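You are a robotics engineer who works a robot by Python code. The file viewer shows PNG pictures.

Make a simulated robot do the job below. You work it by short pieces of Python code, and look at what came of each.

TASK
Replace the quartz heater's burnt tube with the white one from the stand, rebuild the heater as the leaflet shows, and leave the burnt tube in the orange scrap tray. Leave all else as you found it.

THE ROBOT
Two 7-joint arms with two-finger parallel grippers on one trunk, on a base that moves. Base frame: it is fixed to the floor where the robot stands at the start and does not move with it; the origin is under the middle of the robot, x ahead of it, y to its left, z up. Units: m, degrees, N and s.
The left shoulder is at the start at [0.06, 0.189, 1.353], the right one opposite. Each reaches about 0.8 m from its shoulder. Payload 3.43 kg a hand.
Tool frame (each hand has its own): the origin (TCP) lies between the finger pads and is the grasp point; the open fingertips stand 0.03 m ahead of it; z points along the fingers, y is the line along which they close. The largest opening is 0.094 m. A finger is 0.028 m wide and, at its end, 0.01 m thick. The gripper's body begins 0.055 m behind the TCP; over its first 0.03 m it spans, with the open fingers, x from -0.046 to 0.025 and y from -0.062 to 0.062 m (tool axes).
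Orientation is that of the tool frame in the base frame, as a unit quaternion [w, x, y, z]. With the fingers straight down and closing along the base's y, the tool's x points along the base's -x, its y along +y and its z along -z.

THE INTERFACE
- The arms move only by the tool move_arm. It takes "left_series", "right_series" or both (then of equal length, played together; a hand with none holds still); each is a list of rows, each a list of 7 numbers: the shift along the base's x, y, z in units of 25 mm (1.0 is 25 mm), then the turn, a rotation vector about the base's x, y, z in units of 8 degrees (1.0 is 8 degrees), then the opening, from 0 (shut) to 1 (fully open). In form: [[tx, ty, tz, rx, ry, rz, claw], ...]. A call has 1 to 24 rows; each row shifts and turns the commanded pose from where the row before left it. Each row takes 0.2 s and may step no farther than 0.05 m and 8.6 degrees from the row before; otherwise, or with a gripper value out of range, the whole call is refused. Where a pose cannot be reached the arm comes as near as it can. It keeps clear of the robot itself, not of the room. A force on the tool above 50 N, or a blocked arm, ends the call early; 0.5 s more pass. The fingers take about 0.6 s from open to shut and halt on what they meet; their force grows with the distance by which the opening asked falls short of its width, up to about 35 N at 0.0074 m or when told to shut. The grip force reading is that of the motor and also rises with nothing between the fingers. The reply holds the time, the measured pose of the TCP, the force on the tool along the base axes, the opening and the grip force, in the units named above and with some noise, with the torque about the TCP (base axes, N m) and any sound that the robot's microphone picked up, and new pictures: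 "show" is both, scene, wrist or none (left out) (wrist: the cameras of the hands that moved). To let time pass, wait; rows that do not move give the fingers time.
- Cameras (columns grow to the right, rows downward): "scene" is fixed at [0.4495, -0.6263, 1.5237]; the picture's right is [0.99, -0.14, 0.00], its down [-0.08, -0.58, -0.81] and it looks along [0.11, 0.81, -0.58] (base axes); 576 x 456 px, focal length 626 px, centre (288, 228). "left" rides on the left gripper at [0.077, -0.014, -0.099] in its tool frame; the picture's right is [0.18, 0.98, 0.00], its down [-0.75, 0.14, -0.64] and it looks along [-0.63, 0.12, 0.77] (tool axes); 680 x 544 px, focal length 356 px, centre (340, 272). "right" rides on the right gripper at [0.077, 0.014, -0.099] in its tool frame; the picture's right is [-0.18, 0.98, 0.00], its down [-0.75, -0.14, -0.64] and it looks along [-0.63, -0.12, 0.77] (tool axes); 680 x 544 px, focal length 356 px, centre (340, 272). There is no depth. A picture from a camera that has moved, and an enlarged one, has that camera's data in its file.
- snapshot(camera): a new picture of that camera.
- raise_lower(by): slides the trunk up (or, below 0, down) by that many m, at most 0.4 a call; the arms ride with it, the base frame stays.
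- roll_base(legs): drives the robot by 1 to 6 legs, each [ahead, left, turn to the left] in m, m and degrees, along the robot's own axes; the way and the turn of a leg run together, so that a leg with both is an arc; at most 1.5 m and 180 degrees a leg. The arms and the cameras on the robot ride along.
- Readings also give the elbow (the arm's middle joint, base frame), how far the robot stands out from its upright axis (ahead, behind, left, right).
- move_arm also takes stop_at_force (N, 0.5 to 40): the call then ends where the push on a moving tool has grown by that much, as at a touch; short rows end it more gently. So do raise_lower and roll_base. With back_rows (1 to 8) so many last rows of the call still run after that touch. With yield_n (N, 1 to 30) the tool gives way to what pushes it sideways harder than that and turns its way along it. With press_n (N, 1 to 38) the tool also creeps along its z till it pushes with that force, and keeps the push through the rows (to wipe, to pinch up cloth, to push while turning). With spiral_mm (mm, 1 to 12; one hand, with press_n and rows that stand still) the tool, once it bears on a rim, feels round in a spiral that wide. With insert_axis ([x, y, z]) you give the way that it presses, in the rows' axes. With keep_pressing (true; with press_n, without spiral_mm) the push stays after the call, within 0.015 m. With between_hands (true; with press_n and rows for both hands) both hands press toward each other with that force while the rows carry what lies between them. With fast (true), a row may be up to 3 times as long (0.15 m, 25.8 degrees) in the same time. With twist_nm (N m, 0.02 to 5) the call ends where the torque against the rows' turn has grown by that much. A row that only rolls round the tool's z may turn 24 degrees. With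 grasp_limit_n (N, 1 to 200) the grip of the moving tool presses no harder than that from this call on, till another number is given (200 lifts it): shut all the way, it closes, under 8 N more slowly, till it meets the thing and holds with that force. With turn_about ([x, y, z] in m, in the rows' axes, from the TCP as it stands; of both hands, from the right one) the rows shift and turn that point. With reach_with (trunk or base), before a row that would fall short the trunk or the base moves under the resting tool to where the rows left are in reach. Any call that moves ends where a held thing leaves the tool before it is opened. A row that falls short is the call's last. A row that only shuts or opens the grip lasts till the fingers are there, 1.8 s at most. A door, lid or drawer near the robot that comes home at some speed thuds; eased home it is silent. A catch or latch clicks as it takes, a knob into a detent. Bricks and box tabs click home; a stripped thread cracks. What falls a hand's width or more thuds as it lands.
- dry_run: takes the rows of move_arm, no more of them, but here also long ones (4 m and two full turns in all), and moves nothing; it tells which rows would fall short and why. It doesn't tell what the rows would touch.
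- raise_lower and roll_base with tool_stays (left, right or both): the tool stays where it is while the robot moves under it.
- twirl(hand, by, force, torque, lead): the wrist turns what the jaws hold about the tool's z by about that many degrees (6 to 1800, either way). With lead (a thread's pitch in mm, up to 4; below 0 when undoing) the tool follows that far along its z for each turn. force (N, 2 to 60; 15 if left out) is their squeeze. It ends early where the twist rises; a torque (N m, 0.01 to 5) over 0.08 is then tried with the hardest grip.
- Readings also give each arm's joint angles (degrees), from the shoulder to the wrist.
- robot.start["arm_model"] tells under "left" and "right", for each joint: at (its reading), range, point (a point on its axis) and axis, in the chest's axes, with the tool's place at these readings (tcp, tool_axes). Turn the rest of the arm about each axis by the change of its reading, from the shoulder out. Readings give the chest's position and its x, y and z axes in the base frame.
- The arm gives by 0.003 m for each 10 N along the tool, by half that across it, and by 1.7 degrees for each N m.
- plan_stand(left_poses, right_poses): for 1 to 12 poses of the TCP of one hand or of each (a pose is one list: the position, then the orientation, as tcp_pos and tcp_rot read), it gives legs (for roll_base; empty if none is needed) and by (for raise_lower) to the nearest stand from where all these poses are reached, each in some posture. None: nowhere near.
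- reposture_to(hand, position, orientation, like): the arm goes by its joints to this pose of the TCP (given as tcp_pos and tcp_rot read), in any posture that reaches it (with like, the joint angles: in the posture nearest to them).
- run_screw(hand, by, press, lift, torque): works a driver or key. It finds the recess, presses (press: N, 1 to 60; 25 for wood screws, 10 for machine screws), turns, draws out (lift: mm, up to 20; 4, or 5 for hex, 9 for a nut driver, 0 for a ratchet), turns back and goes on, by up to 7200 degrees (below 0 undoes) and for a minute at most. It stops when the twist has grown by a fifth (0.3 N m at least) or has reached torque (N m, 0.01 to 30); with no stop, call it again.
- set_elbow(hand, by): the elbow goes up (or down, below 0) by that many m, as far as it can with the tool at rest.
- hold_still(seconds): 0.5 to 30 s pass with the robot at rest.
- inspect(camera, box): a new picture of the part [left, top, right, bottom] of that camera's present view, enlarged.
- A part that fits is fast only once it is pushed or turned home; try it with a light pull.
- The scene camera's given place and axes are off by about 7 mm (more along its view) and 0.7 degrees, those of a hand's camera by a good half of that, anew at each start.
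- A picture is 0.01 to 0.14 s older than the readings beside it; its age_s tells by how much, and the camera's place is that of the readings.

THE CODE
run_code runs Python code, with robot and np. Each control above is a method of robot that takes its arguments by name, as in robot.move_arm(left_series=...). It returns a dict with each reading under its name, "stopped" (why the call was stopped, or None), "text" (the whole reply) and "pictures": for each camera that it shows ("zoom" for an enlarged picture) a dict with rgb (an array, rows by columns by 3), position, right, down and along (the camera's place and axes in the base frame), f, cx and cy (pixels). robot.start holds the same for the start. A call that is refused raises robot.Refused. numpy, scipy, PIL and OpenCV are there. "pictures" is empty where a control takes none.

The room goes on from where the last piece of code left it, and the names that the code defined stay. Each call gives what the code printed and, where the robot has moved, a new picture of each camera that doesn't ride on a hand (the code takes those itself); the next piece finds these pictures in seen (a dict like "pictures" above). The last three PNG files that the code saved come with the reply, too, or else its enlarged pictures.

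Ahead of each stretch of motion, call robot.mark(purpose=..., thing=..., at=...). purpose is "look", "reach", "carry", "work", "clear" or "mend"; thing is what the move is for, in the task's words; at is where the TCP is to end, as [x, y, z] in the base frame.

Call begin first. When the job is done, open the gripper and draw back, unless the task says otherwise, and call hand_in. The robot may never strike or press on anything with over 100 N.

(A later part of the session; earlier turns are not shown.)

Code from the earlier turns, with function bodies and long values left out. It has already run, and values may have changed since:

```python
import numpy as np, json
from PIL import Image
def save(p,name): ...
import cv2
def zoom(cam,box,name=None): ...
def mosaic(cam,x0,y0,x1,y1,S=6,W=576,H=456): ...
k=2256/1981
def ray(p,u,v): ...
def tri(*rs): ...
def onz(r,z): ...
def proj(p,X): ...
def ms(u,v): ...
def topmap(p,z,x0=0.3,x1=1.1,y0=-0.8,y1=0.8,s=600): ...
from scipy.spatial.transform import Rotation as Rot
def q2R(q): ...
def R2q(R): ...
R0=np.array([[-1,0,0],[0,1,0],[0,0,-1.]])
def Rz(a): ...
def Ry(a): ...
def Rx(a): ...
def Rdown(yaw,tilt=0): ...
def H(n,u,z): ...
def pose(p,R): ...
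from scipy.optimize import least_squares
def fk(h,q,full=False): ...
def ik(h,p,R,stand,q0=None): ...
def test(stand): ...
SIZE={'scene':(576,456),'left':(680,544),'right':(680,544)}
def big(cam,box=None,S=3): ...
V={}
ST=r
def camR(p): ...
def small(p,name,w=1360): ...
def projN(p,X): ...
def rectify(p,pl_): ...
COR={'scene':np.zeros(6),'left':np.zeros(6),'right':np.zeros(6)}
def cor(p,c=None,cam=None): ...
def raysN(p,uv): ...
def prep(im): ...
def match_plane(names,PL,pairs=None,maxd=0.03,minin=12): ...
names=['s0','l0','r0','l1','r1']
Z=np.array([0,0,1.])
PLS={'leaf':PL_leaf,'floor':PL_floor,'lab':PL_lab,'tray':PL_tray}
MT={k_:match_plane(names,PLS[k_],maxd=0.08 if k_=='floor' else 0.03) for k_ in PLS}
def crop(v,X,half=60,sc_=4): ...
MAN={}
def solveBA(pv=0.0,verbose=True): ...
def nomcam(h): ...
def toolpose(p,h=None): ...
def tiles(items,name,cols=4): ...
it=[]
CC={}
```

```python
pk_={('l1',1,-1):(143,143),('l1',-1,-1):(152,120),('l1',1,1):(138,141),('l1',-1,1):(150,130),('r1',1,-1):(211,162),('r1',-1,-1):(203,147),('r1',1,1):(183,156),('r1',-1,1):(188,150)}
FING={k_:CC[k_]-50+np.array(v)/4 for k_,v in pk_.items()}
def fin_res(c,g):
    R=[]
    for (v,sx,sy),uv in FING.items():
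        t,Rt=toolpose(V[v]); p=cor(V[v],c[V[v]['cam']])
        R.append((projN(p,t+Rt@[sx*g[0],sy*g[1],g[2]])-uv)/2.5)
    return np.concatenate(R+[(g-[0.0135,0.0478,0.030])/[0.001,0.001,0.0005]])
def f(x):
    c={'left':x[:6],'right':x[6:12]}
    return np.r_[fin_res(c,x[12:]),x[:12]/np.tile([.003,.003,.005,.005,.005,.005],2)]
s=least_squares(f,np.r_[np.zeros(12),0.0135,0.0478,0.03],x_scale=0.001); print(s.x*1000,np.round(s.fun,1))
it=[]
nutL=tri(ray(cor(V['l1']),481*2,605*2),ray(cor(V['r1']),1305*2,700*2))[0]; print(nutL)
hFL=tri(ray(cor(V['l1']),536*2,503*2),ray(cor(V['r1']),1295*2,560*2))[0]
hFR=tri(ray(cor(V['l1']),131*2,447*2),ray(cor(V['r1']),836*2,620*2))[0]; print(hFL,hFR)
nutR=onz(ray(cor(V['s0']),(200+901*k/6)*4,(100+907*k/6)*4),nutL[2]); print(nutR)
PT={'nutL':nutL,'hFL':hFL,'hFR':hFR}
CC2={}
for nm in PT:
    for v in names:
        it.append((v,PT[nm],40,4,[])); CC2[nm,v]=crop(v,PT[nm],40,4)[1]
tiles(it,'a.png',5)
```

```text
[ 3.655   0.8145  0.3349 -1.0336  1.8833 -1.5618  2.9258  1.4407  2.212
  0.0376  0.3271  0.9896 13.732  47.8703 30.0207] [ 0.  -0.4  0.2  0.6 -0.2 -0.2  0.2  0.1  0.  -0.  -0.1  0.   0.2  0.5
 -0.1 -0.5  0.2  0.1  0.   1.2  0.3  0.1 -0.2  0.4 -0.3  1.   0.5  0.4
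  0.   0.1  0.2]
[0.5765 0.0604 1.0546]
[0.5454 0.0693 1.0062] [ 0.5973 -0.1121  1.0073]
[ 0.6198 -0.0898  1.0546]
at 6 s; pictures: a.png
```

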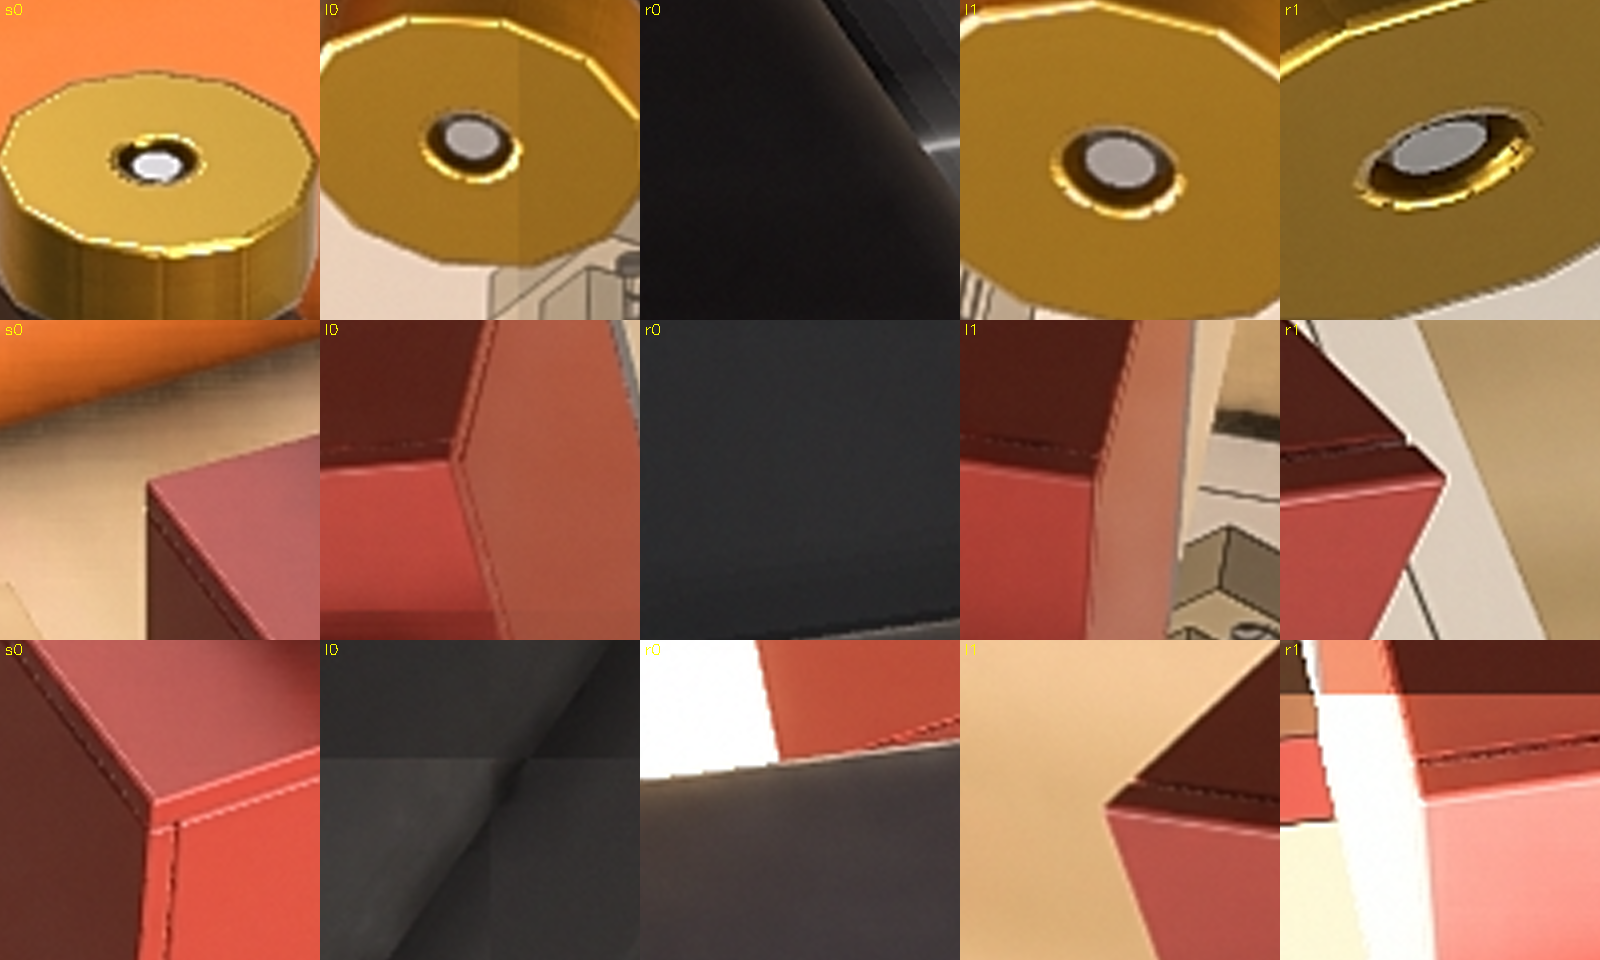

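```python
pk2={'nutL':{'s0':(156,165),'l0':(152,137),'l1':(160,162),'r1':(160,147)},'hFL':{'s0':(147,163),'l0':(129,140),'l1':(132,158),'r1':(166,158)},'hFR':{'s0':(153,163),'l1':(145,166),'r1':(143,162)}}
for nm in pk2: MAN[nm]={v:CC2[nm,v]-40+np.array(q)/4 for v,q in pk2[nm].items()}
SF=[]
for v,hh,sx,q in (('s0','r0',-1,(252,196)),('s1','r1',1,(121,224))):
    t,R=toolpose(V[hh]); c=crop(v,t+R@[0,0.047,0.03],200,1)[1]; SF.append((v,hh,sx,c-200+np.array(q)))
def solveBA(pv=1.0,verbose=False):
    global GF
    pk=list(MT); vs=sorted({v for k_ in pk for m in MT[k_] for v in m[:2]}|{v for m in MAN.values() for v in m})
    hv=[v for v in vs if V[v]['cam']!='scene']
    def unpack(x):
        c={'scene':x[0:6],'left':x[6:12],'right':x[12:18]}
        return c,x[18:21],x[21:21+3*len(pk)].reshape(-1,3),dict(zip(hv,x[21+3*len(pk):].reshape(-1,6)))
    def res(x,rep=False):
        c,g,pp,pvv=unpack(x); cs={v:cor(V[v],c[V[v]['cam']]+pvv.get(v,0)) for v in vs}; R=[fin_res(c,g)]
        for k_,a3 in zip(pk,pp):
            o,e1,e2=PLS[k_][:3]; n=np.cross(e1,e2); n2=n+a3[0]*e1+a3[1]*e2; o2=o+a3[2]*n
            for a,b,ua,ub in MT[k_]:
                d=raysN(cs[a],ua); pa=cs[a]['position']; t=((o2-pa)@n2)/(d@n2); X=pa+d*t[:,None]
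                e=(projN(cs[b],X)-ub)/cs[b]['f']*1000/0.4
                if rep: print(k_,a,b,np.round(np.sqrt((e**2).mean())*0.4,2),end='; ')
                R.append(e.ravel()*min(1,np.sqrt(20/len(ua))))
        for nm,m in MAN.items():
            X,_=tri(*[ray(cs[v],*m[v]) for v in m])
            for v in m: R.append((projN(cs[v],X)-m[v])/cs[v]['f']*1000/0.4)
            if rep: print(nm,X,_)
        for v,hh,sx,q in SF:
            p=cor(V[v],c['scene']); t,Rt=toolpose(cor(V[hh],pvv[hh]))
            R.append((projN(p,t+Rt@[sx*g[0],g[1],g[2]])-q)/p['f']*1000/0.8)
        R+= [c['scene']/np.array([.005,.005,.01,.009,.009,.009])]+[c[h]/np.array([.003,.003,.005,.005,.005,.005]) for h in('left','right')]
        R+= [pvv[v]/(pv*np.array([.001]*3+[.0015]*3)) for v in hv]
        return np.concatenate(R)
    x0=np.r_[COR['scene'],COR['left'],COR['right'],0.0135,0.0478,0.03,np.zeros(3*len(pk)+6*len(hv))]
    s=least_squares(res,x0,x_scale=0.001,loss='soft_l1')
    c,GF,pp,pvv=unpack(s.x)
    if verbose: res(s.x,True); print()
    sd=np.sqrt(np.diag(np.linalg.pinv(s.jac.T@s.jac)))
    for i,h in enumerate(c): print(h,np.round(c[h]*1000,1),'sd',np.round(sd[6*i:6*i+6]*1000,1)); COR[h]=c[h].copy()
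    print('cost',s.cost,GF,dict(zip(pk,np.round(pp,4))))
    for v in pvv: print(v,np.round(pvv[v]*1000,2)); V[v]['pv']=pvv[v]
def cor(p,c=None,cam=None):
    c=COR[cam or p['cam']]+p.get('pv',0) if c is None else c
    Rc=camR(p); U,_,Vt=np.linalg.svd(Rc); Rc=U@Vt
    R=Rc@Rot.from_rotvec(c[3:]).as_matrix()
    d=dict(p); d.update(position=np.array(p['position'])+Rc@c[:3],right=R[:,0],down=R[:,1],along=R[:,2]); return d
solveBA(0.8,True)
```

```text
leaf s0 l0 0.13; leaf s0 r0 0.21; leaf s0 l1 0.19; leaf s0 r1 0.22; leaf l0 r0 0.22; leaf l0 l1 0.2; leaf l0 r1 0.31; leaf r0 l1 0.17; leaf r0 r1 0.11; floor s0 l1 0.35; floor l0 r0 0.38; floor l0 r1 0.62; floor r0 r1 0.46; lab l0 r0 0.17; lab l0 l1 0.19; lab l0 r1 0.24; lab r0 l1 0.16; lab r0 r1 0.15; lab l1 r1 0.19; tray s0 l0 0.11; tray s0 l1 0.2; tray l0 l1 0.49; nutL [0.5777 0.0614 1.0547] [0.1, 0.1, 0.1, 0.0]
hFL [0.5456 0.0685 1.008 ] [0.0, 0.1, 0.1, 0.1]
hFR [ 0.5985 -0.1126  1.0083] [0.1, 0.0, 0.1]

scene [ -0.7  -4.  -17.7 -11.6  -2.4   2.9] sd [1.9 1.9 2.1 2.4 2.3 2.1]
left [ 2.7  0.7 -0.3 -1.9  7.7 -0.4] sd [0.5 0.6 0.9 2.8 2.6 1.6]
right [2.9 1.7 1.7 1.1 0.8 1. ] sd [0.4 0.5 0.7 2.6 2.5 1.7]
cost 180.7031281703471 [0.0138 0.0481 0.0301] {'leaf': array([ 0.0174, -0.029 ,  0.011 ]), 'floor': array([-0.0005, -0.0015,  0.0051]), 'lab': array([ 0.0006, -0.0102,  0.0038]), 'tray': array([-0.002 ,  0.0025,  0.0169])}
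l0 [ 0.    0.23  0.3  -1.51  0.46  0.56]
l1 [-0.46 -0.36 -0.58  1.47 -0.39 -0.52]
r0 [ 0.28 -0.3  -0.85  0.39 -0.24  0.34]
r1 [ 0.12  0.13  1.29 -0.25  0.43 -0.25]
at 6 s; pictures: none, as the robot has not moved
```

```python
def P3(nm): 
    m=MAN[nm]; return tri(*[ray(cor(V[v]),*m[v]) for v in m])[0]
sL,hFL,hFR=P3('nutL'),P3('hFL'),P3('hFR')
uH=(hFL-hFR); uH[2]=0; uH/=np.linalg.norm(uH); nH=np.array([uH[1],-uH[0],0]); TH=np.degrees(np.arctan2(nH[1],nH[0]))
mid=(hFL+hFR)/2; C=(mid+nH*((sL-mid)@nH))[:2]
def toH(X): d=np.array(X)-np.r_[C,0]; return np.array([d@nH,d@uH,d[2]])
print(TH,C,toH(sL),toH(hFL),toH(hFR))
S0=cor(V['s0'])
def ms(u,v): return ray(S0,(200+u*k/6)*4-0.33,(100+v*k/6)*4-0.33)
def onpl(r,axis,val):
    o,d=r; a={'n':nH,'u':uH,'z':Z}[axis]; i='nuz'.index(axis)
    return o+d*(val-toH(o)[i])/(d@a)
print('studL',toH(onpl(ms(595,553),'n',0)),'studR',toH(onpl(ms(902,909),'n',0)),toH(onpl(ms(902,909),'z',sL[2])))
print('hood back right top',toH(onpl(ms(1027,1068),'z',1.008)))
print('hood FR bottom',toH(onpl(ms(796,1311),'u',-0.0943)),'plate bottom',toH(onpl(ms(795,1324),'u',-0.0943)))
for nm,q in (('handle top FR',(888,1016)),('handle top BR',(973,989)),('handle bot FR',(887,1046))): print(nm,toH(onpl(ms(*q),'u',-0.0923)),toH(onpl(ms(*q),'u',-0.0943)))
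L1=cor(V['l1']); R1=cor(V['r1'])
print('handle top FL',toH(tri(ms(531,577),ray(L1,522*2,571*2),ray(R1,1333*2,647*2))[0]),'bot',toH(tri(ms(531,606),ray(L1,522*2,558*2),ray(R1,1318*2,628*2))[0]))
print('nut R edges',toH(onpl(ms(838,909),'z',1.0555)),toH(onpl(ms(964,905),'z',1.0555)),'bottom front',toH(onpl(ms(900,982),'u',-0.0945)),'top front',toH(onpl(ms(902,950),'u',-0.0945)))
print('spacer',toH(onpl(ms(849,1056),'z',1.008)),toH(onpl(ms(925,1060),'z',1.008)))
print('tube top',tri(ms(338,514),ray(L1,839*2,530*2)),'hole',tri(ms(348,827),ray(L1,811*2,424*2)))
print('stand bot',tri(ms(272,1036),ray(L1,767*2,334*2),ray(R1,1295*2,267*2)),'top',tri(ms(267,934),ray(L1,772*2,361*2)))
print('leaf BR',tri(ms(1380,1694),ray(R1,745*2,561*2)))
print('tube dia',np.linalg.norm(onz(ms(312,520),0.94)-onz(ms(366,520),0.94)))
for q in ((171,520),(275,672),(792,520),(655,392)): print('tray rim',onz(ms(*q),0.805),toH(onz(ms(*q),0.805)))
```

```text
16.268626200437637 [ 0.5997 -0.014 ] [0.     0.0785 1.0547] [-0.0288  0.0943  1.008 ] [-0.0288 -0.0943  1.0083]
studL [-0.      0.0781  1.0549] studR [ 0.     -0.0788  1.055 ] [ 0.0002 -0.0785  1.0547]
hood back right top [ 0.0288 -0.0938  1.008 ]
hood FR bottom [-0.0292 -0.0943  0.9526] plate bottom [-0.0291 -0.0943  0.9481]
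handle top FR [-0.01   -0.0923  1.0376] [-0.0113 -0.0943  1.0397]
handle top BR [ 0.0121 -0.0923  1.0375] [ 0.0107 -0.0943  1.0396]
handle bot FR [-0.0095 -0.0923  1.0283] [-0.0108 -0.0943  1.0305]
handle top FL [-0.0105  0.0947  1.0396] bot [-0.0115  0.0937  1.031 ]
nut R edges [-0.0134 -0.0733  1.0555] [ 0.0131 -0.0839  1.0555] bottom front [-0.0092 -0.0945  1.0492] top front [-0.0095 -0.0945  1.0587]
spacer [-0.0069 -0.0731  1.008 ] [ 0.0086 -0.0816  1.008 ]
tube top (array([0.5291, 0.2575, 0.943 ]), [0.0, 0.0]) hole (array([0.5291, 0.2594, 0.8104]), [0.3, 0.3])
stand bot (array([0.4958, 0.204 , 0.7665]), [0.1, 0.2, 0.2]) top (array([0.496 , 0.203 , 0.8135]), [0.2, 0.2])
leaf BR (array([ 0.7748, -0.1084,  0.7671]), [0.3, 0.3])
tube dia 0.01765433722563545
tray rim [0.4814 0.471  0.805 ] [0.0223 0.4987 0.805 ]
tray rim [0.5131 0.3622 0.805 ] [0.0222 0.3854 0.805 ]
tray rim [0.7276 0.4351 0.805 ] [0.2485 0.3952 0.805 ]
tray rim [0.6915 0.5395 0.805 ] [0.2431 0.5056 0.805 ]
at 6 s; pictures: none, as the robot has not moved
```

```python
from scipy.spatial.transform import Slerp
OP={'left':1.0,'right':1.0}
LOG=[]
def cur(h):
    p=robot.snapshot(camera=h)['pictures'][h]; return toolpose(p,h)
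def path(start,wps,blend=0.04):
    """start,(wps): (pos,R,open). returns dense samples with a length measure"""
    W=[start]
    for w in wps:
        w=list(w)+[None]*(3-len(w)); W.append((np.array(w[0],float),W[-1][1] if w[1] is None else w[1],W[-1][2] if w[2] is None else w[2]))
    n=len(W)-1; sl=Slerp(np.arange(n+1),Rot.from_matrix([w[1] for w in W]))
    L=[max(np.linalg.norm(W[i+1][0]-W[i][0]),1e-6) for i in range(n)]
    pos=lambda s:np.array([np.interp(s,np.arange(n+1),[w[0][j] for w in W]) for j in range(3)])
    S=np.linspace(0,n,200*n+1); P=np.array([pos(s) for s in S])
    for i in range(1,n):
        b=blend[i-1] if hasattr(blend,'__len__') else blend
        a0=min(b/L[i-1],0.5 if i>1 else 0.8); a1=min(b/L[i],0.5 if i<n-1 else 0.8)
        if b<=0: continue
        m=(S>=i-a0)&(S<=i+a1); t=np.where(S[m]<i,0.5*(S[m]-(i-a0))/a0,0.5+0.5*(S[m]-i)/a1)[:,None]
        P[m]=(1-t)**2*pos(i-a0)+2*t*(1-t)*W[i][0]+t**2*pos(i+a1)
    Rs=sl(S); O=np.interp(S,np.arange(n+1),[w[2] for w in W])
    return P,Rs,O
def mkrows(start,wps,v=0.04,w=8.0,blend=0.04,v0=0.012,v1=0.008,acc=0.012,N=None):
    P,Rs,O=path(start,wps,blend)
    dl=np.linalg.norm(np.diff(P,axis=0),axis=1); da=np.degrees((Rs[1:]*Rs[:-1].inv()).magnitude())
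    s=np.r_[0,np.cumsum(dl)]; sm=(s[1:]+s[:-1])/2
    vv=np.minimum(v,np.minimum(np.sqrt(v0**2+2*acc*sm),np.sqrt(v1**2+2*acc*(s[-1]-sm))))
    T=np.r_[0,np.cumsum(np.maximum(np.maximum(dl/vv,da/w),1e-9))]
    n=max(int(np.ceil(T[-1]*1.01)),N or 1)
    tt=np.linspace(0,T[-1],n+1); Pi=np.array([np.interp(tt,T,P[:,j]) for j in range(3)]).T; Ri=Slerp(T,Rs)(np.clip(tt,0,T[-1])); Oi=np.interp(tt,T,O)
    return [[*map(float,(Pi[i+1]-Pi[i])/0.025),*map(float,(Ri[i+1]*Ri[i].inv()).as_rotvec(degrees=True)/8),float(np.clip(Oi[i+1],0,1))] for i in range(n)]
def still(h,n=1,op=None): return [[0,0,0,0,0,0,OP[h] if op is None else op] for _ in range(n)]
def brief(r,hs):
    for h in hs:
        t,R=cur(h); e=Rot.from_matrix(Rz(-TH)@R@R0.T).as_euler('ZYX',degrees=True)
        print(h,'cam',toH(t),'read',toH(r[h+'_tcp_pos']),'ypr',np.round(e,2),'w',r[h+'_gripper_width'],'gf',r[h+'_grasp_force'],'F',r[h+'_ft_force'],'T',r[h+'_wrist_torque'],'q',r[h+'_joint angles'])
    extra=[l for l in r['text'].split('\n') if not l.startswith(('left_','right_','trunk','robot x','stands','chest','clock'))]
    print('t',r['clock'],'chest z',r['chest position'][2],'stopped:',r['stopped'],extra)
def play(left=None,right=None,quiet=False,**kw):
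    global ST
    rows={h:x for h,x in(('left',left),('right',right)) if x}
    n=max(len(x) for x in rows.values())
    for h in rows: rows[h]=rows[h]+still(h,n-len(rows[h]),rows[h][-1][6])
    for i in range(0,n,24):
        r=robot.move_arm(**{h+'_series':rows[h][i:i+24] for h in rows},show='none',**kw); ST=r
        for h in rows: OP[h]=rows[h][min(i+23,n-1)][6]
        if r['stopped']: break
    if not quiet or r['stopped']: brief(r,rows)
    return r
def rows_to(h,wps,**kw):
    t,R=cur(h); return mkrows((t,R,OP[h]),wps,**kw)
def RD(yaw=0,tilt=0): return Rdown(TH+yaw,tilt)
def mark(purpose,thing,at): robot.mark(purpose=purpose,thing=thing,at=[round(float(x),4) for x in at])
def shot(cam,box=None,S=4,name=None):
    p=big(cam,box,S); p['st']=ST
    if name: V[name]=p
    return p
def view(p,X,half,s_=1,pts=(),polys=()):
    q=cor(p); c=np.round(projN(q,np.array(X))).astype(int)
    M=np.array([[s_,0,-(c[0]-half)*s_],[0,s_,-(c[1]-half)*s_]],float)
    im=cv2.warpAffine(p['rgb'],M,(int(2*half*s_),int(2*half*s_)),flags=cv2.INTER_CUBIC)
    for P in pts:
        a=(projN(q,np.array(P))-c+half)*s_; cv2.drawMarker(im,(int(round(a[0])),int(round(a[1]))),(0,255,0),cv2.MARKER_CROSS,11,1)
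    for P in polys:
        a=(projN(q,np.array(P))-c+half)*s_
        for b in a: cv2.circle(im,(int(round(b[0]*8)),int(round(b[1]*8))),8,(0,255,255),-1,cv2.LINE_AA,3)
    back=lambda x,y:ray(q,c[0]-half+x/s_,c[1]-half+y/s_)
    return im,back
def circ(X,r_,n=36): a=np.linspace(0,2*np.pi,n,endpoint=False); return np.array(X)+r_*(np.outer(np.cos(a),nH)+np.outer(np.sin(a),uH))
def around(cam,X,S=6,w=None):
    p=robot.snapshot(camera=cam)['pictures'][cam]; p=dict(p,cam=cam); c=projN(cor(p),np.array(X)); W,Hh=SIZE[cam]
    w_,h_=(W/S,Hh/S) if w is None else (w,w)
    x0=float(np.clip(np.round(c[0]-w_/2),0,W-w_)); y0=float(np.clip(np.round(c[1]-h_/2),0,Hh-h_))
    return shot(cam,(x0,y0,x0+w_,y0+h_),S)
def out(name,*ims):
    h=max(i.shape[0] for i in ims); Image.fromarray(np.hstack([np.pad(i,((0,h-i.shape[0]),(0,0),(0,0))) for i in ims])).save(name)
SU=0.0785
tgt=H(0,-SU,1.097)
mark('reach','right nut',H(0,-SU,1.0735))
rows=rows_to('right',[(H(-0.02,-SU-0.012,1.128),RD(),0.55),(tgt,RD(),0.45)]); print(len(rows))
play(right=rows+still('right',1,0.45))
p=shot('right',(0,0,680,400),4,'r2'); t,R=toolpose(p)
im,bk=view(p,H(0,-SU,1.055),300,1.5,[H(0,-SU,1.0547),[t[0],t[1],1.0547]],[circ(H(0,-SU,1.0555),0.0143)])
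ps=around('scene',H(0,-SU,1.06),6); im2,bk2=view(ps,H(0,-SU,1.06),225,2,[H(0,-SU,1.0547)]+[t+R@[sx*0.0138,sy*(0.0211+0.001),0.03] for sx in(-1,1) for sy in(-1,1)],[circ(H(0,-SU,1.0555),0.0143),circ(H(0,-SU,1.040),0.0143)])
out('a.png',im,im2); small(p,'b.png')
```

```text
8
right cam [ 0.0016 -0.0802  1.097 ] read [ 0.0006 -0.0786  1.096 ] ypr [-0.27 -0.16  0.14] w 0.0417 gf 0.0 F [-0.4, 0.2, -0.6] T [0.0, 0.01, -0.02] q [-11.8, 40.0, 9.1, 87.3, 0.1, 43.4, 11.4]
t 8.4 chest z 1.2745 stopped: None ["right joints allow a turn about the tool's z of: [160.0, -180.0]"]
at 8 s; pictures: scene, a.png, b.png
```

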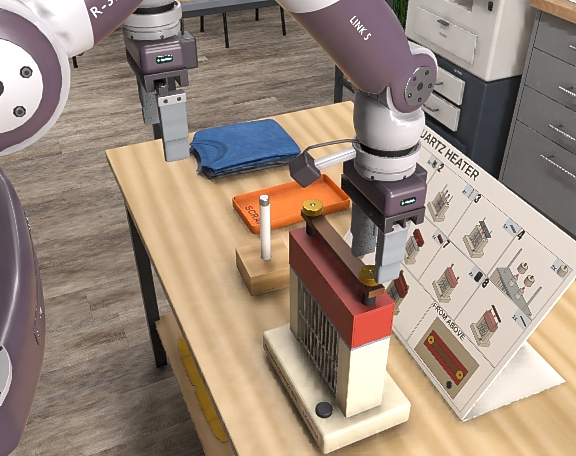

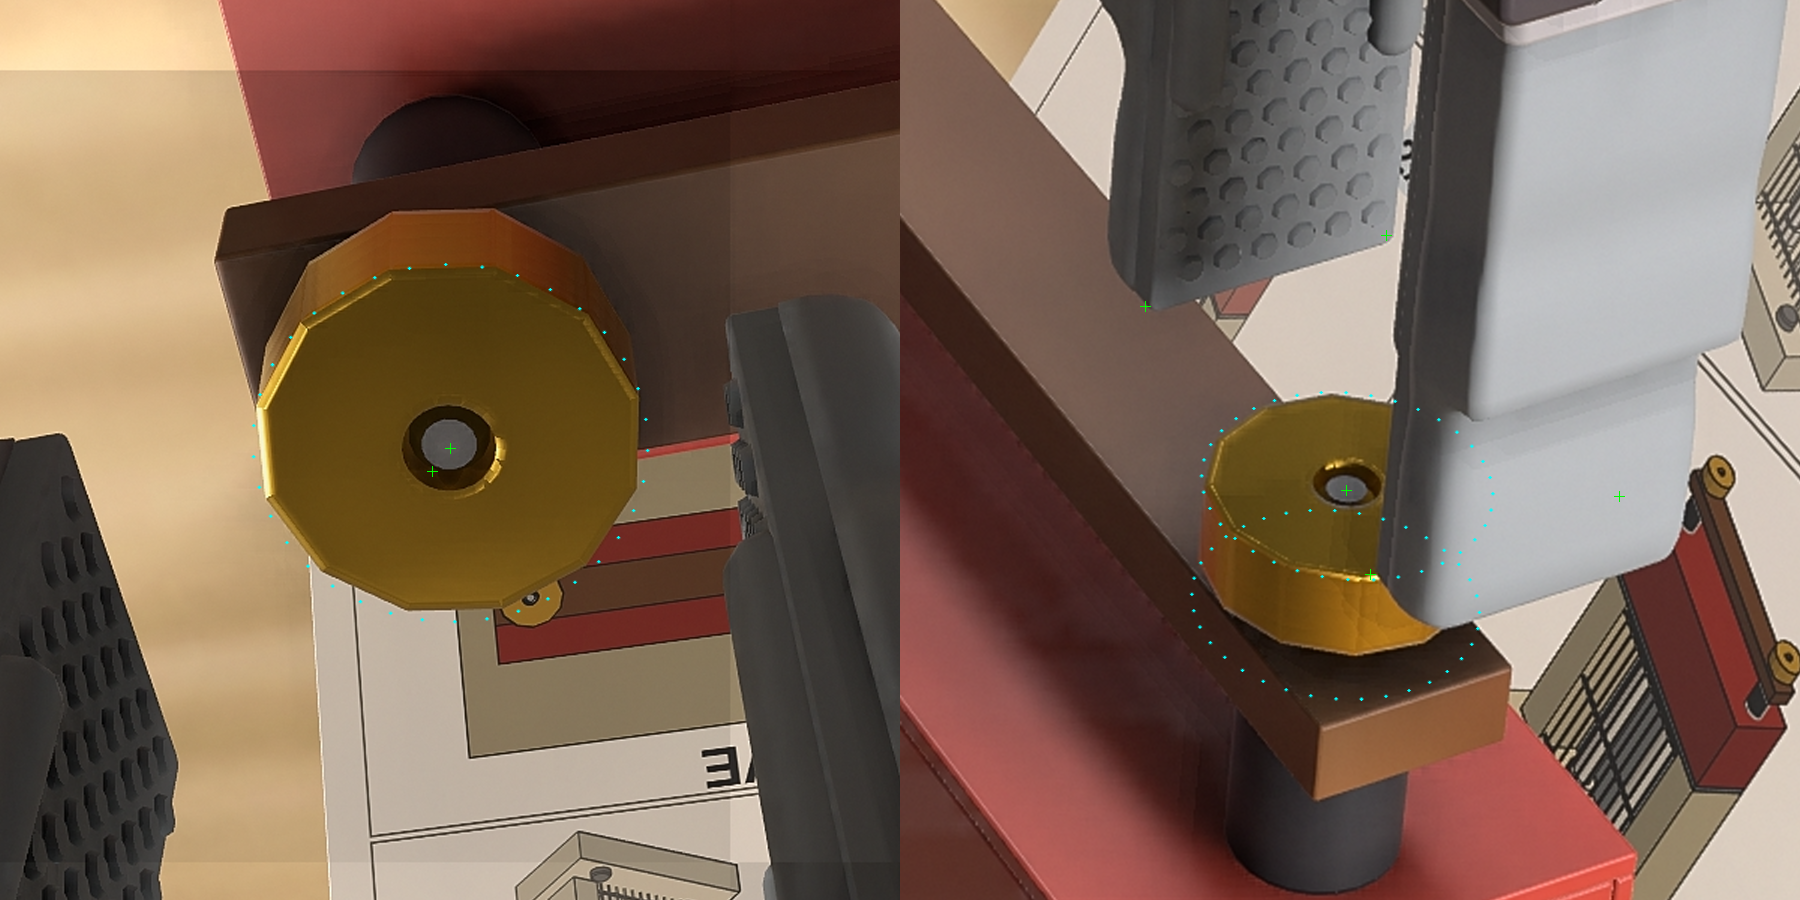

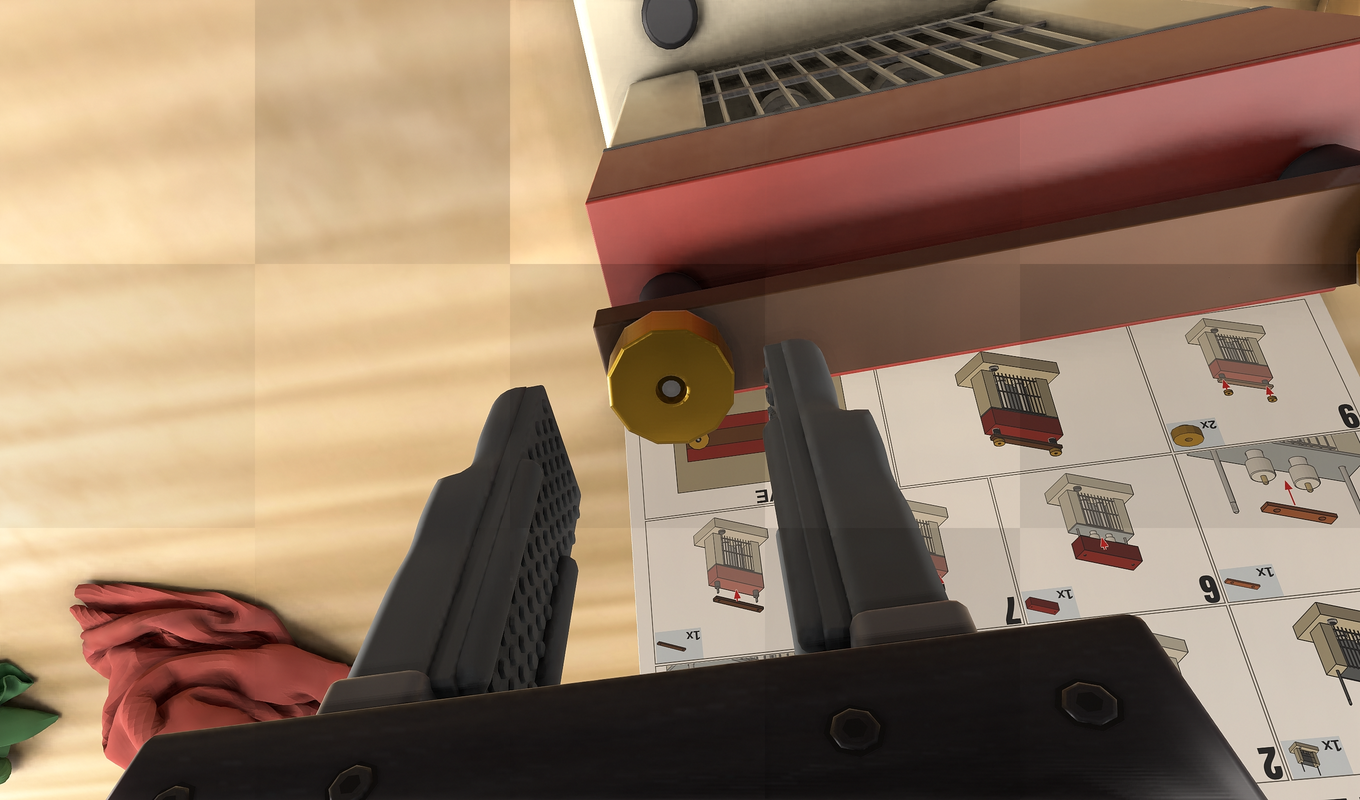

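```python
vs_=[toH(onz(bk(*q),1.0555)) for q in ((258,405),(267,497),(637,398),(637,488),(410,609),(500,606))]
cen=np.array([0,-SU]); ang=[np.degrees(np.arctan2(*(v_[:2]-cen)[::-1])) for v_ in vs_]; print(np.round(ang,1),np.round(np.mod(ang,30),1),[round(np.linalg.norm(v_[:2]-cen),4) for v_ in vs_])
yawR=float(np.mean(np.mod(ang,30))-15); print(yawR)
rows=rows_to('right',[(H(-0.0003,-SU,1.0735),RD(yawR),0.40)],v=0.012)
play(right=rows+still('right',1,0.40))
def check(h,X,rad=0.014,name='a.png',zc=None):
    p=around(h,X,4); t,R=toolpose(p); w=ST[h+'_gripper_width']
    tips=[t+R@[sx*0.0138,sy*(w/2+0.001),0.03] for sx in(-1,1) for sy in(-1,1)]
    ax=t+R[:,2]*(X[2]-t[2])/R[2,2]
    im,bk=view(p,X,270,1.6,[X,ax]+tips,[circ(X,rad)])
    ps=around('scene',X,6); im2,bk2=view(ps,X,216,2,[X]+tips,[circ(X,rad)])
    out(name,im,im2); print('axis at',toH(ax)); return bk,bk2
bk,bk2=check('right',H(0,-SU,1.0547))
```

```text
[-116.6  -86.2   97.1   67.4  -24.3    5.2] [3.4 3.8 7.1 7.4 5.7 5.2] [np.float64(0.0142), np.float64(0.014), np.float64(0.014), np.float64(0.014), np.float64(0.0136), np.float64(0.0135)]
-9.569752647363817
right cam [-0.0024 -0.0772  1.0732] read [-0.0024 -0.0761  1.0728] ypr [-9.4   0.19  0.06] w 0.0378 gf 0.0 F [-0.3, -0.2, 0.0] T [0.01, 0.0, -0.02] q [-12.3, 41.9, 10.6, 87.2, 0.1, 40.5, 21.2]
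t 9.6 chest z 1.2745 stopped: None ["right joints allow a turn about the tool's z of: [150.0, -190.0]"]
axis at [-0.0025 -0.0771  1.0547]
at 10 s; pictures: scene, a.png
```

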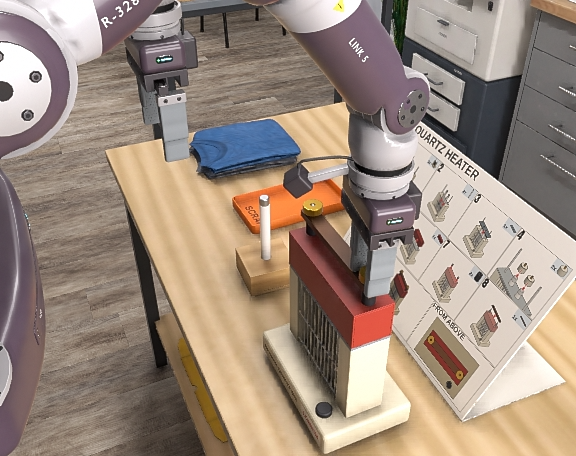

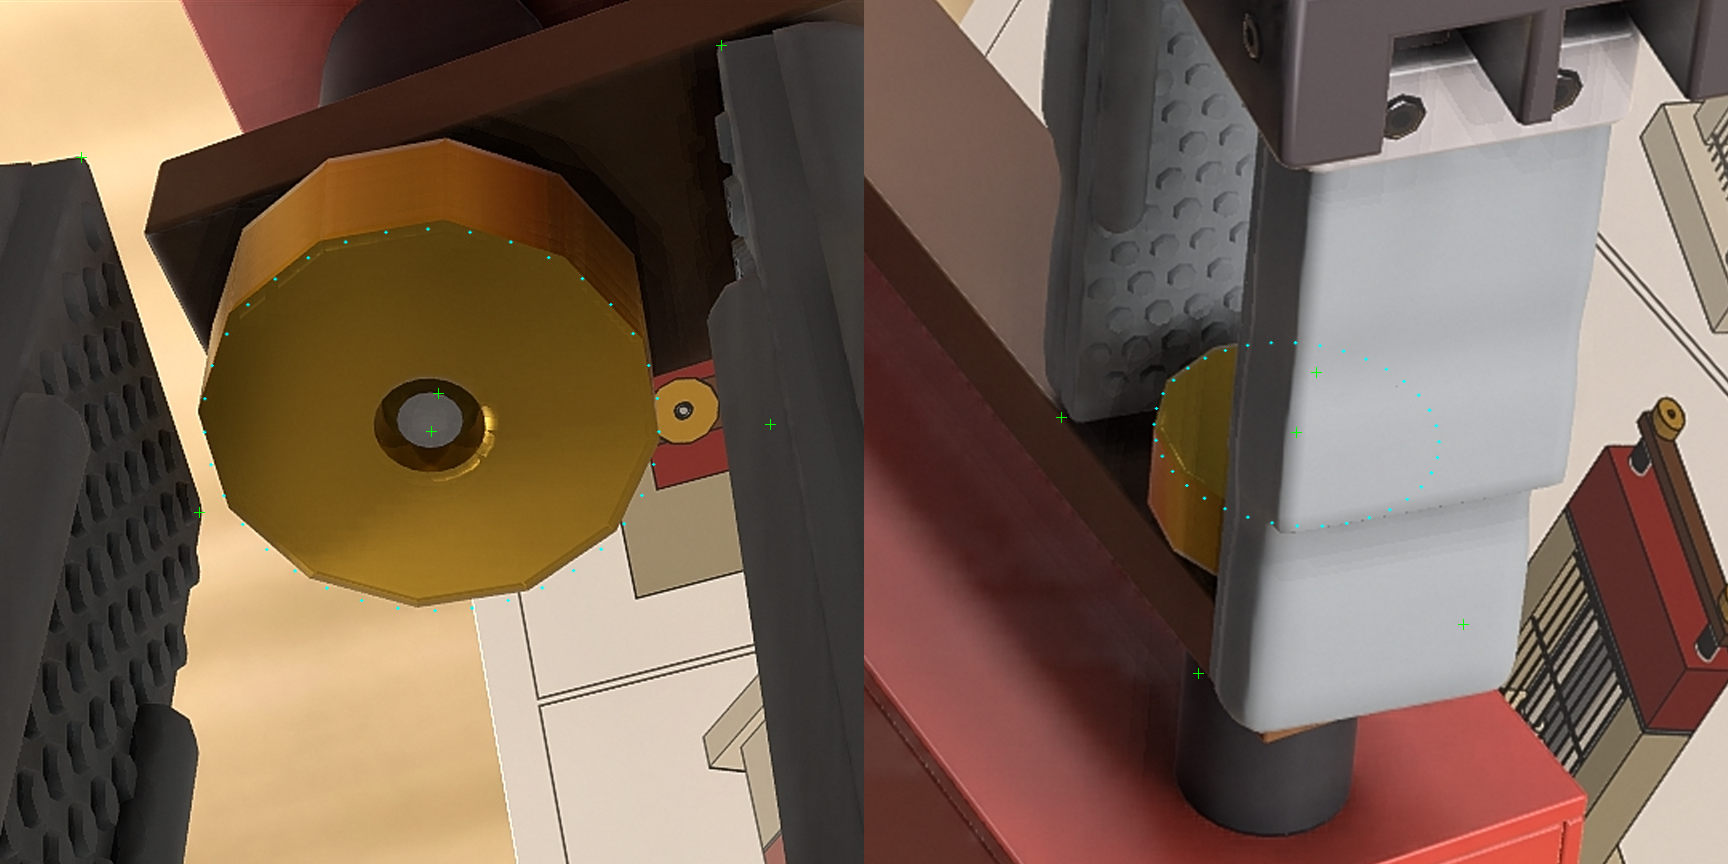

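```python
def rel(h,dn=0,du=0,dz=0,op=None,n=1,yaw=0):
    d=(nH*dn+uH*du+Z*dz)/n/0.025; o0=OP[h]; o1=o0 if op is None else op
    return [[*map(float,d),0,0,yaw/8/n,float(o0+(o1-o0)*(i+1)/n)] for i in range(n)]
play(right=rel('right',0.0015,-0.0009,0,0.34,2)+still('right',1,0.34))
bk,bk2=check('right',H(0,-SU,1.0547))
```

```text
right cam [-0.0017 -0.0769  1.0741] read [-0.0018 -0.0754  1.0733] ypr [-9.4   0.33  0.05] w 0.0317 gf 0.0 F [-1.0, 0.3, -0.1] T [0.03, 0.0, 0.01] q [-12.2, 42.1, 10.4, 86.7, 0.1, 40.9, 21.1]
t 10.9 chest z 1.2745 stopped: None ["right joints allow a turn about the tool's z of: [150.0, -190.0]"]
axis at [-0.0018 -0.0769  1.0547]
at 11 s; pictures: scene, a.png
```

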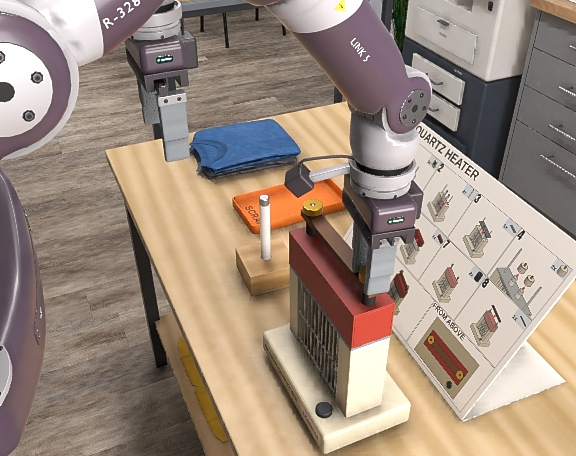

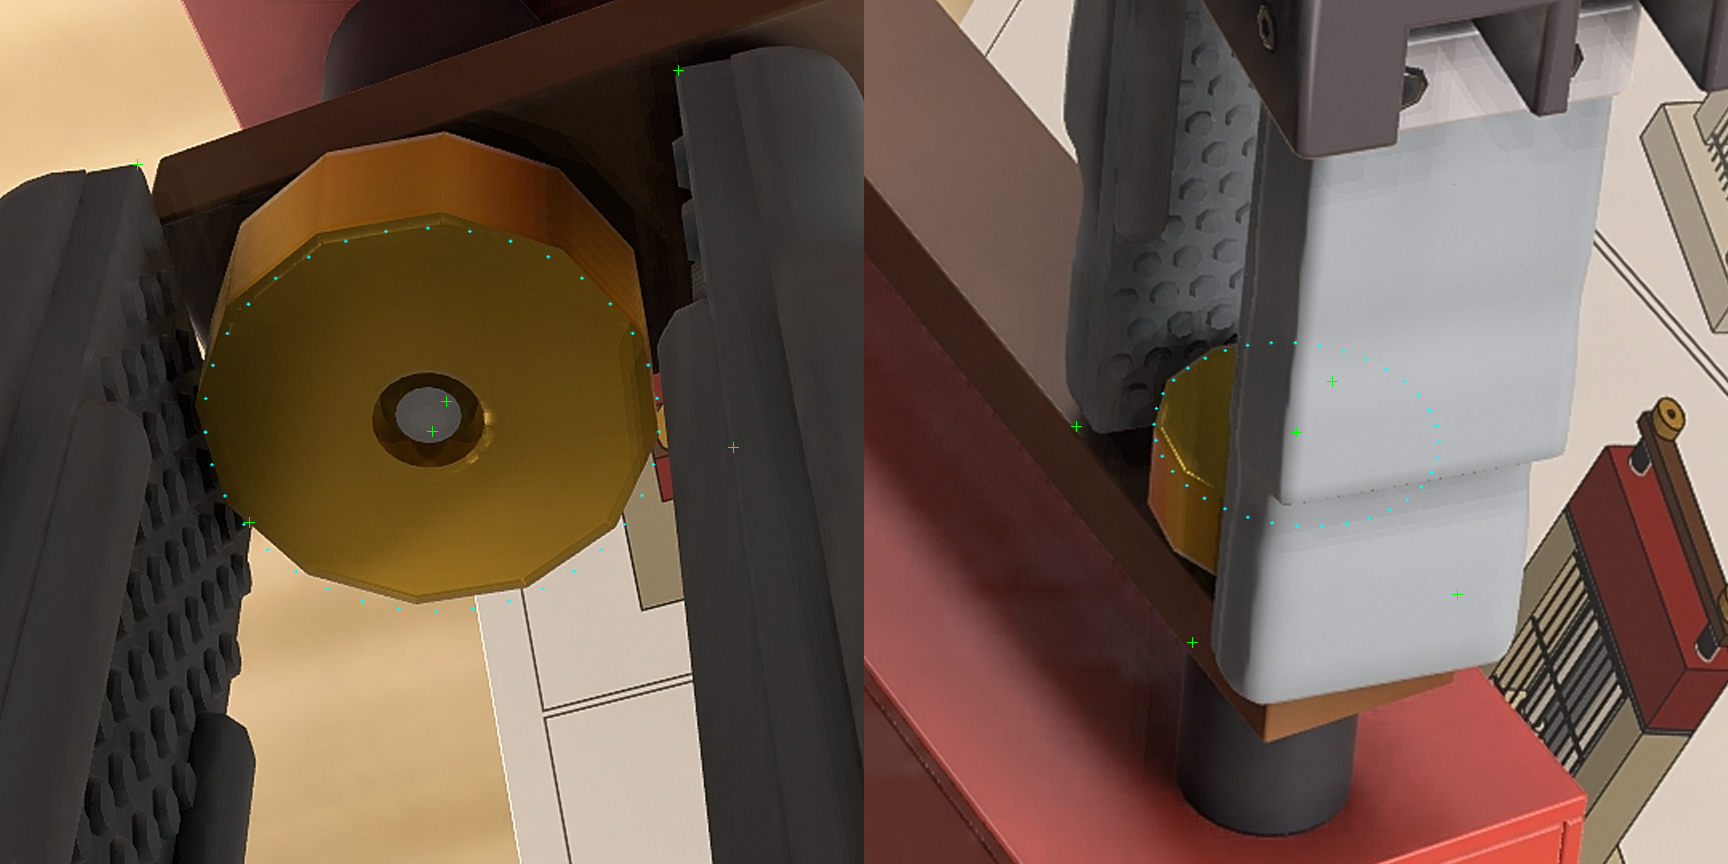

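```python
mark('work','right nut',H(0,-SU,1.085))
play(right=rel('right',0.0003,-0.0013,-0.0005,0.32,1)+still('right',3,0.2),grasp_limit_n=10)
bk,bk2=check('right',H(0,-SU,1.0547))
```

```text
right cam [-0.0001 -0.0791  1.074 ] read [ 0.0005 -0.0775  1.0743] ypr [-9.36  0.16 -0.12] w 0.0266 gf 10.1 F [-0.5, 1.1, 0.4] T [0.0, 0.0, 0.02] q [-12.1, 42.2, 10.4, 86.6, -0.1, 40.9, 21.1]
t 12.4 chest z 1.2745 stopped: None ["right joints allow a turn about the tool's z of: [150.0, -190.0]"]
axis at [-0.0001 -0.0791  1.0547]
at 12 s; pictures: scene, a.png
```

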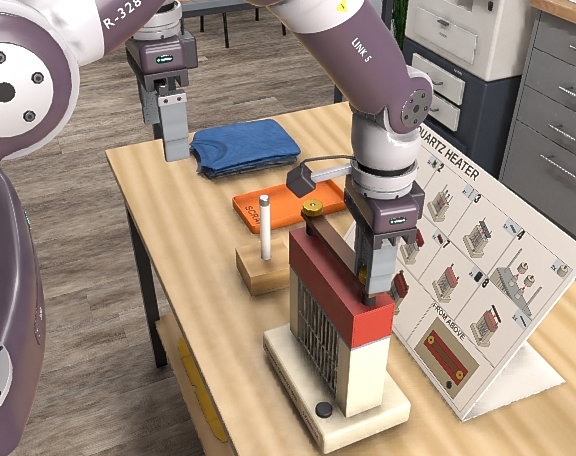

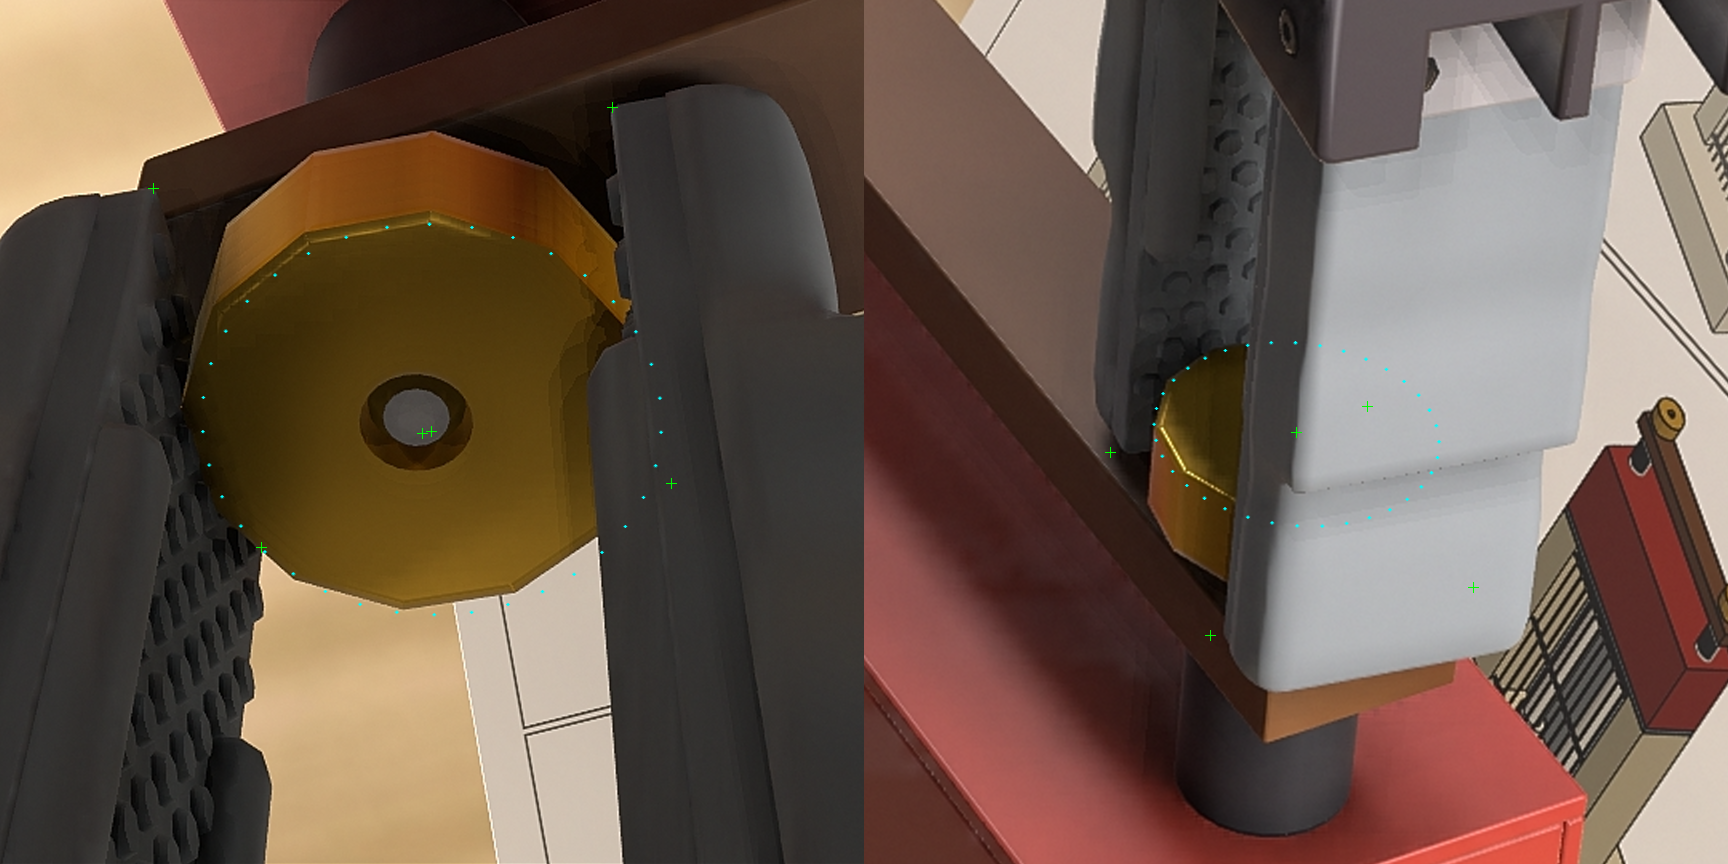

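```python
r=robot.twirl(hand='right',by=-360,force=20,torque=0.6,lead=-1.0); ST=r; print(r['text'])
brief(r,['right'])
bk,bk2=check('right',H(0,-SU,1.0547))
```

```text
clock: 43.4
left_tcp_pos: [0.3918, 0.0695, 1.1955]
left_tcp_rot: [0.0, -0.138, 0.99, 0.0]
left_ft_force: [-0.5, -0.1, -1.1]
left_mean force: [0.11, -0.3, -0.13]
left_wrist_torque: [0.03, 0.01, 0.0]
left_gripper_width: 0.094
left_grasp_force: 0.1
left_joint angles: [-14.4, 4.7, 4.7, 129.8, 0.0, 40.7, 14.3]
left_elbow: [0.1859, 0.0637, 1.5848]
right_tcp_pos: [0.6187, -0.0894, 1.0753]
right_tcp_rot: [-0.001, -0.061, 0.998, -0.002]
right_ft_force: [-0.1, -0.1, 0.1]
right_mean force: [0.15, 0.29, 0.0]
right_wrist_torque: [0.0, 0.02, 0.03]
right_gripper_width: 0.0414
right_grasp_force: 0.2
right_joint angles: [-12.2, 38.2, 17.7, 82.4, -0.2, 41.8, 21.3]
right_elbow: [0.4348, -0.1867, 1.4602]
trunk travel left (down, up): [-0.847, 0.143]
robot x, y, heading: [0.1029, -0.1375, 15.8]
stands out: [0.555, 0.262, 0.269, 0.267]
chest position: [0.1091, -0.1364, 1.2745]
chest axes: [[0.9621, 0.2727, -0.0015], [-0.2727, 0.9621, -0.0001], [0.0014, 0.0005, 1.0]]
fingers rolled: -360.0
strokes: 4
right cam [-0.0032 -0.0787  1.0754] read [-0.0029 -0.0777  1.0753] ypr [-9.49  0.27 -0.21] w 0.0414 gf 0.2 F [-0.1, -0.1, 0.1] T [0.0, 0.02, 0.03] q [-12.2, 38.2, 17.7, 82.4, -0.2, 41.8, 21.3]
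t 43.4 chest z 1.2745 stopped: None ['fingers rolled: -360.0', 'strokes: 4']
axis at [-0.0033 -0.0788  1.0547]
at 43 s; pictures: scene, a.png
```

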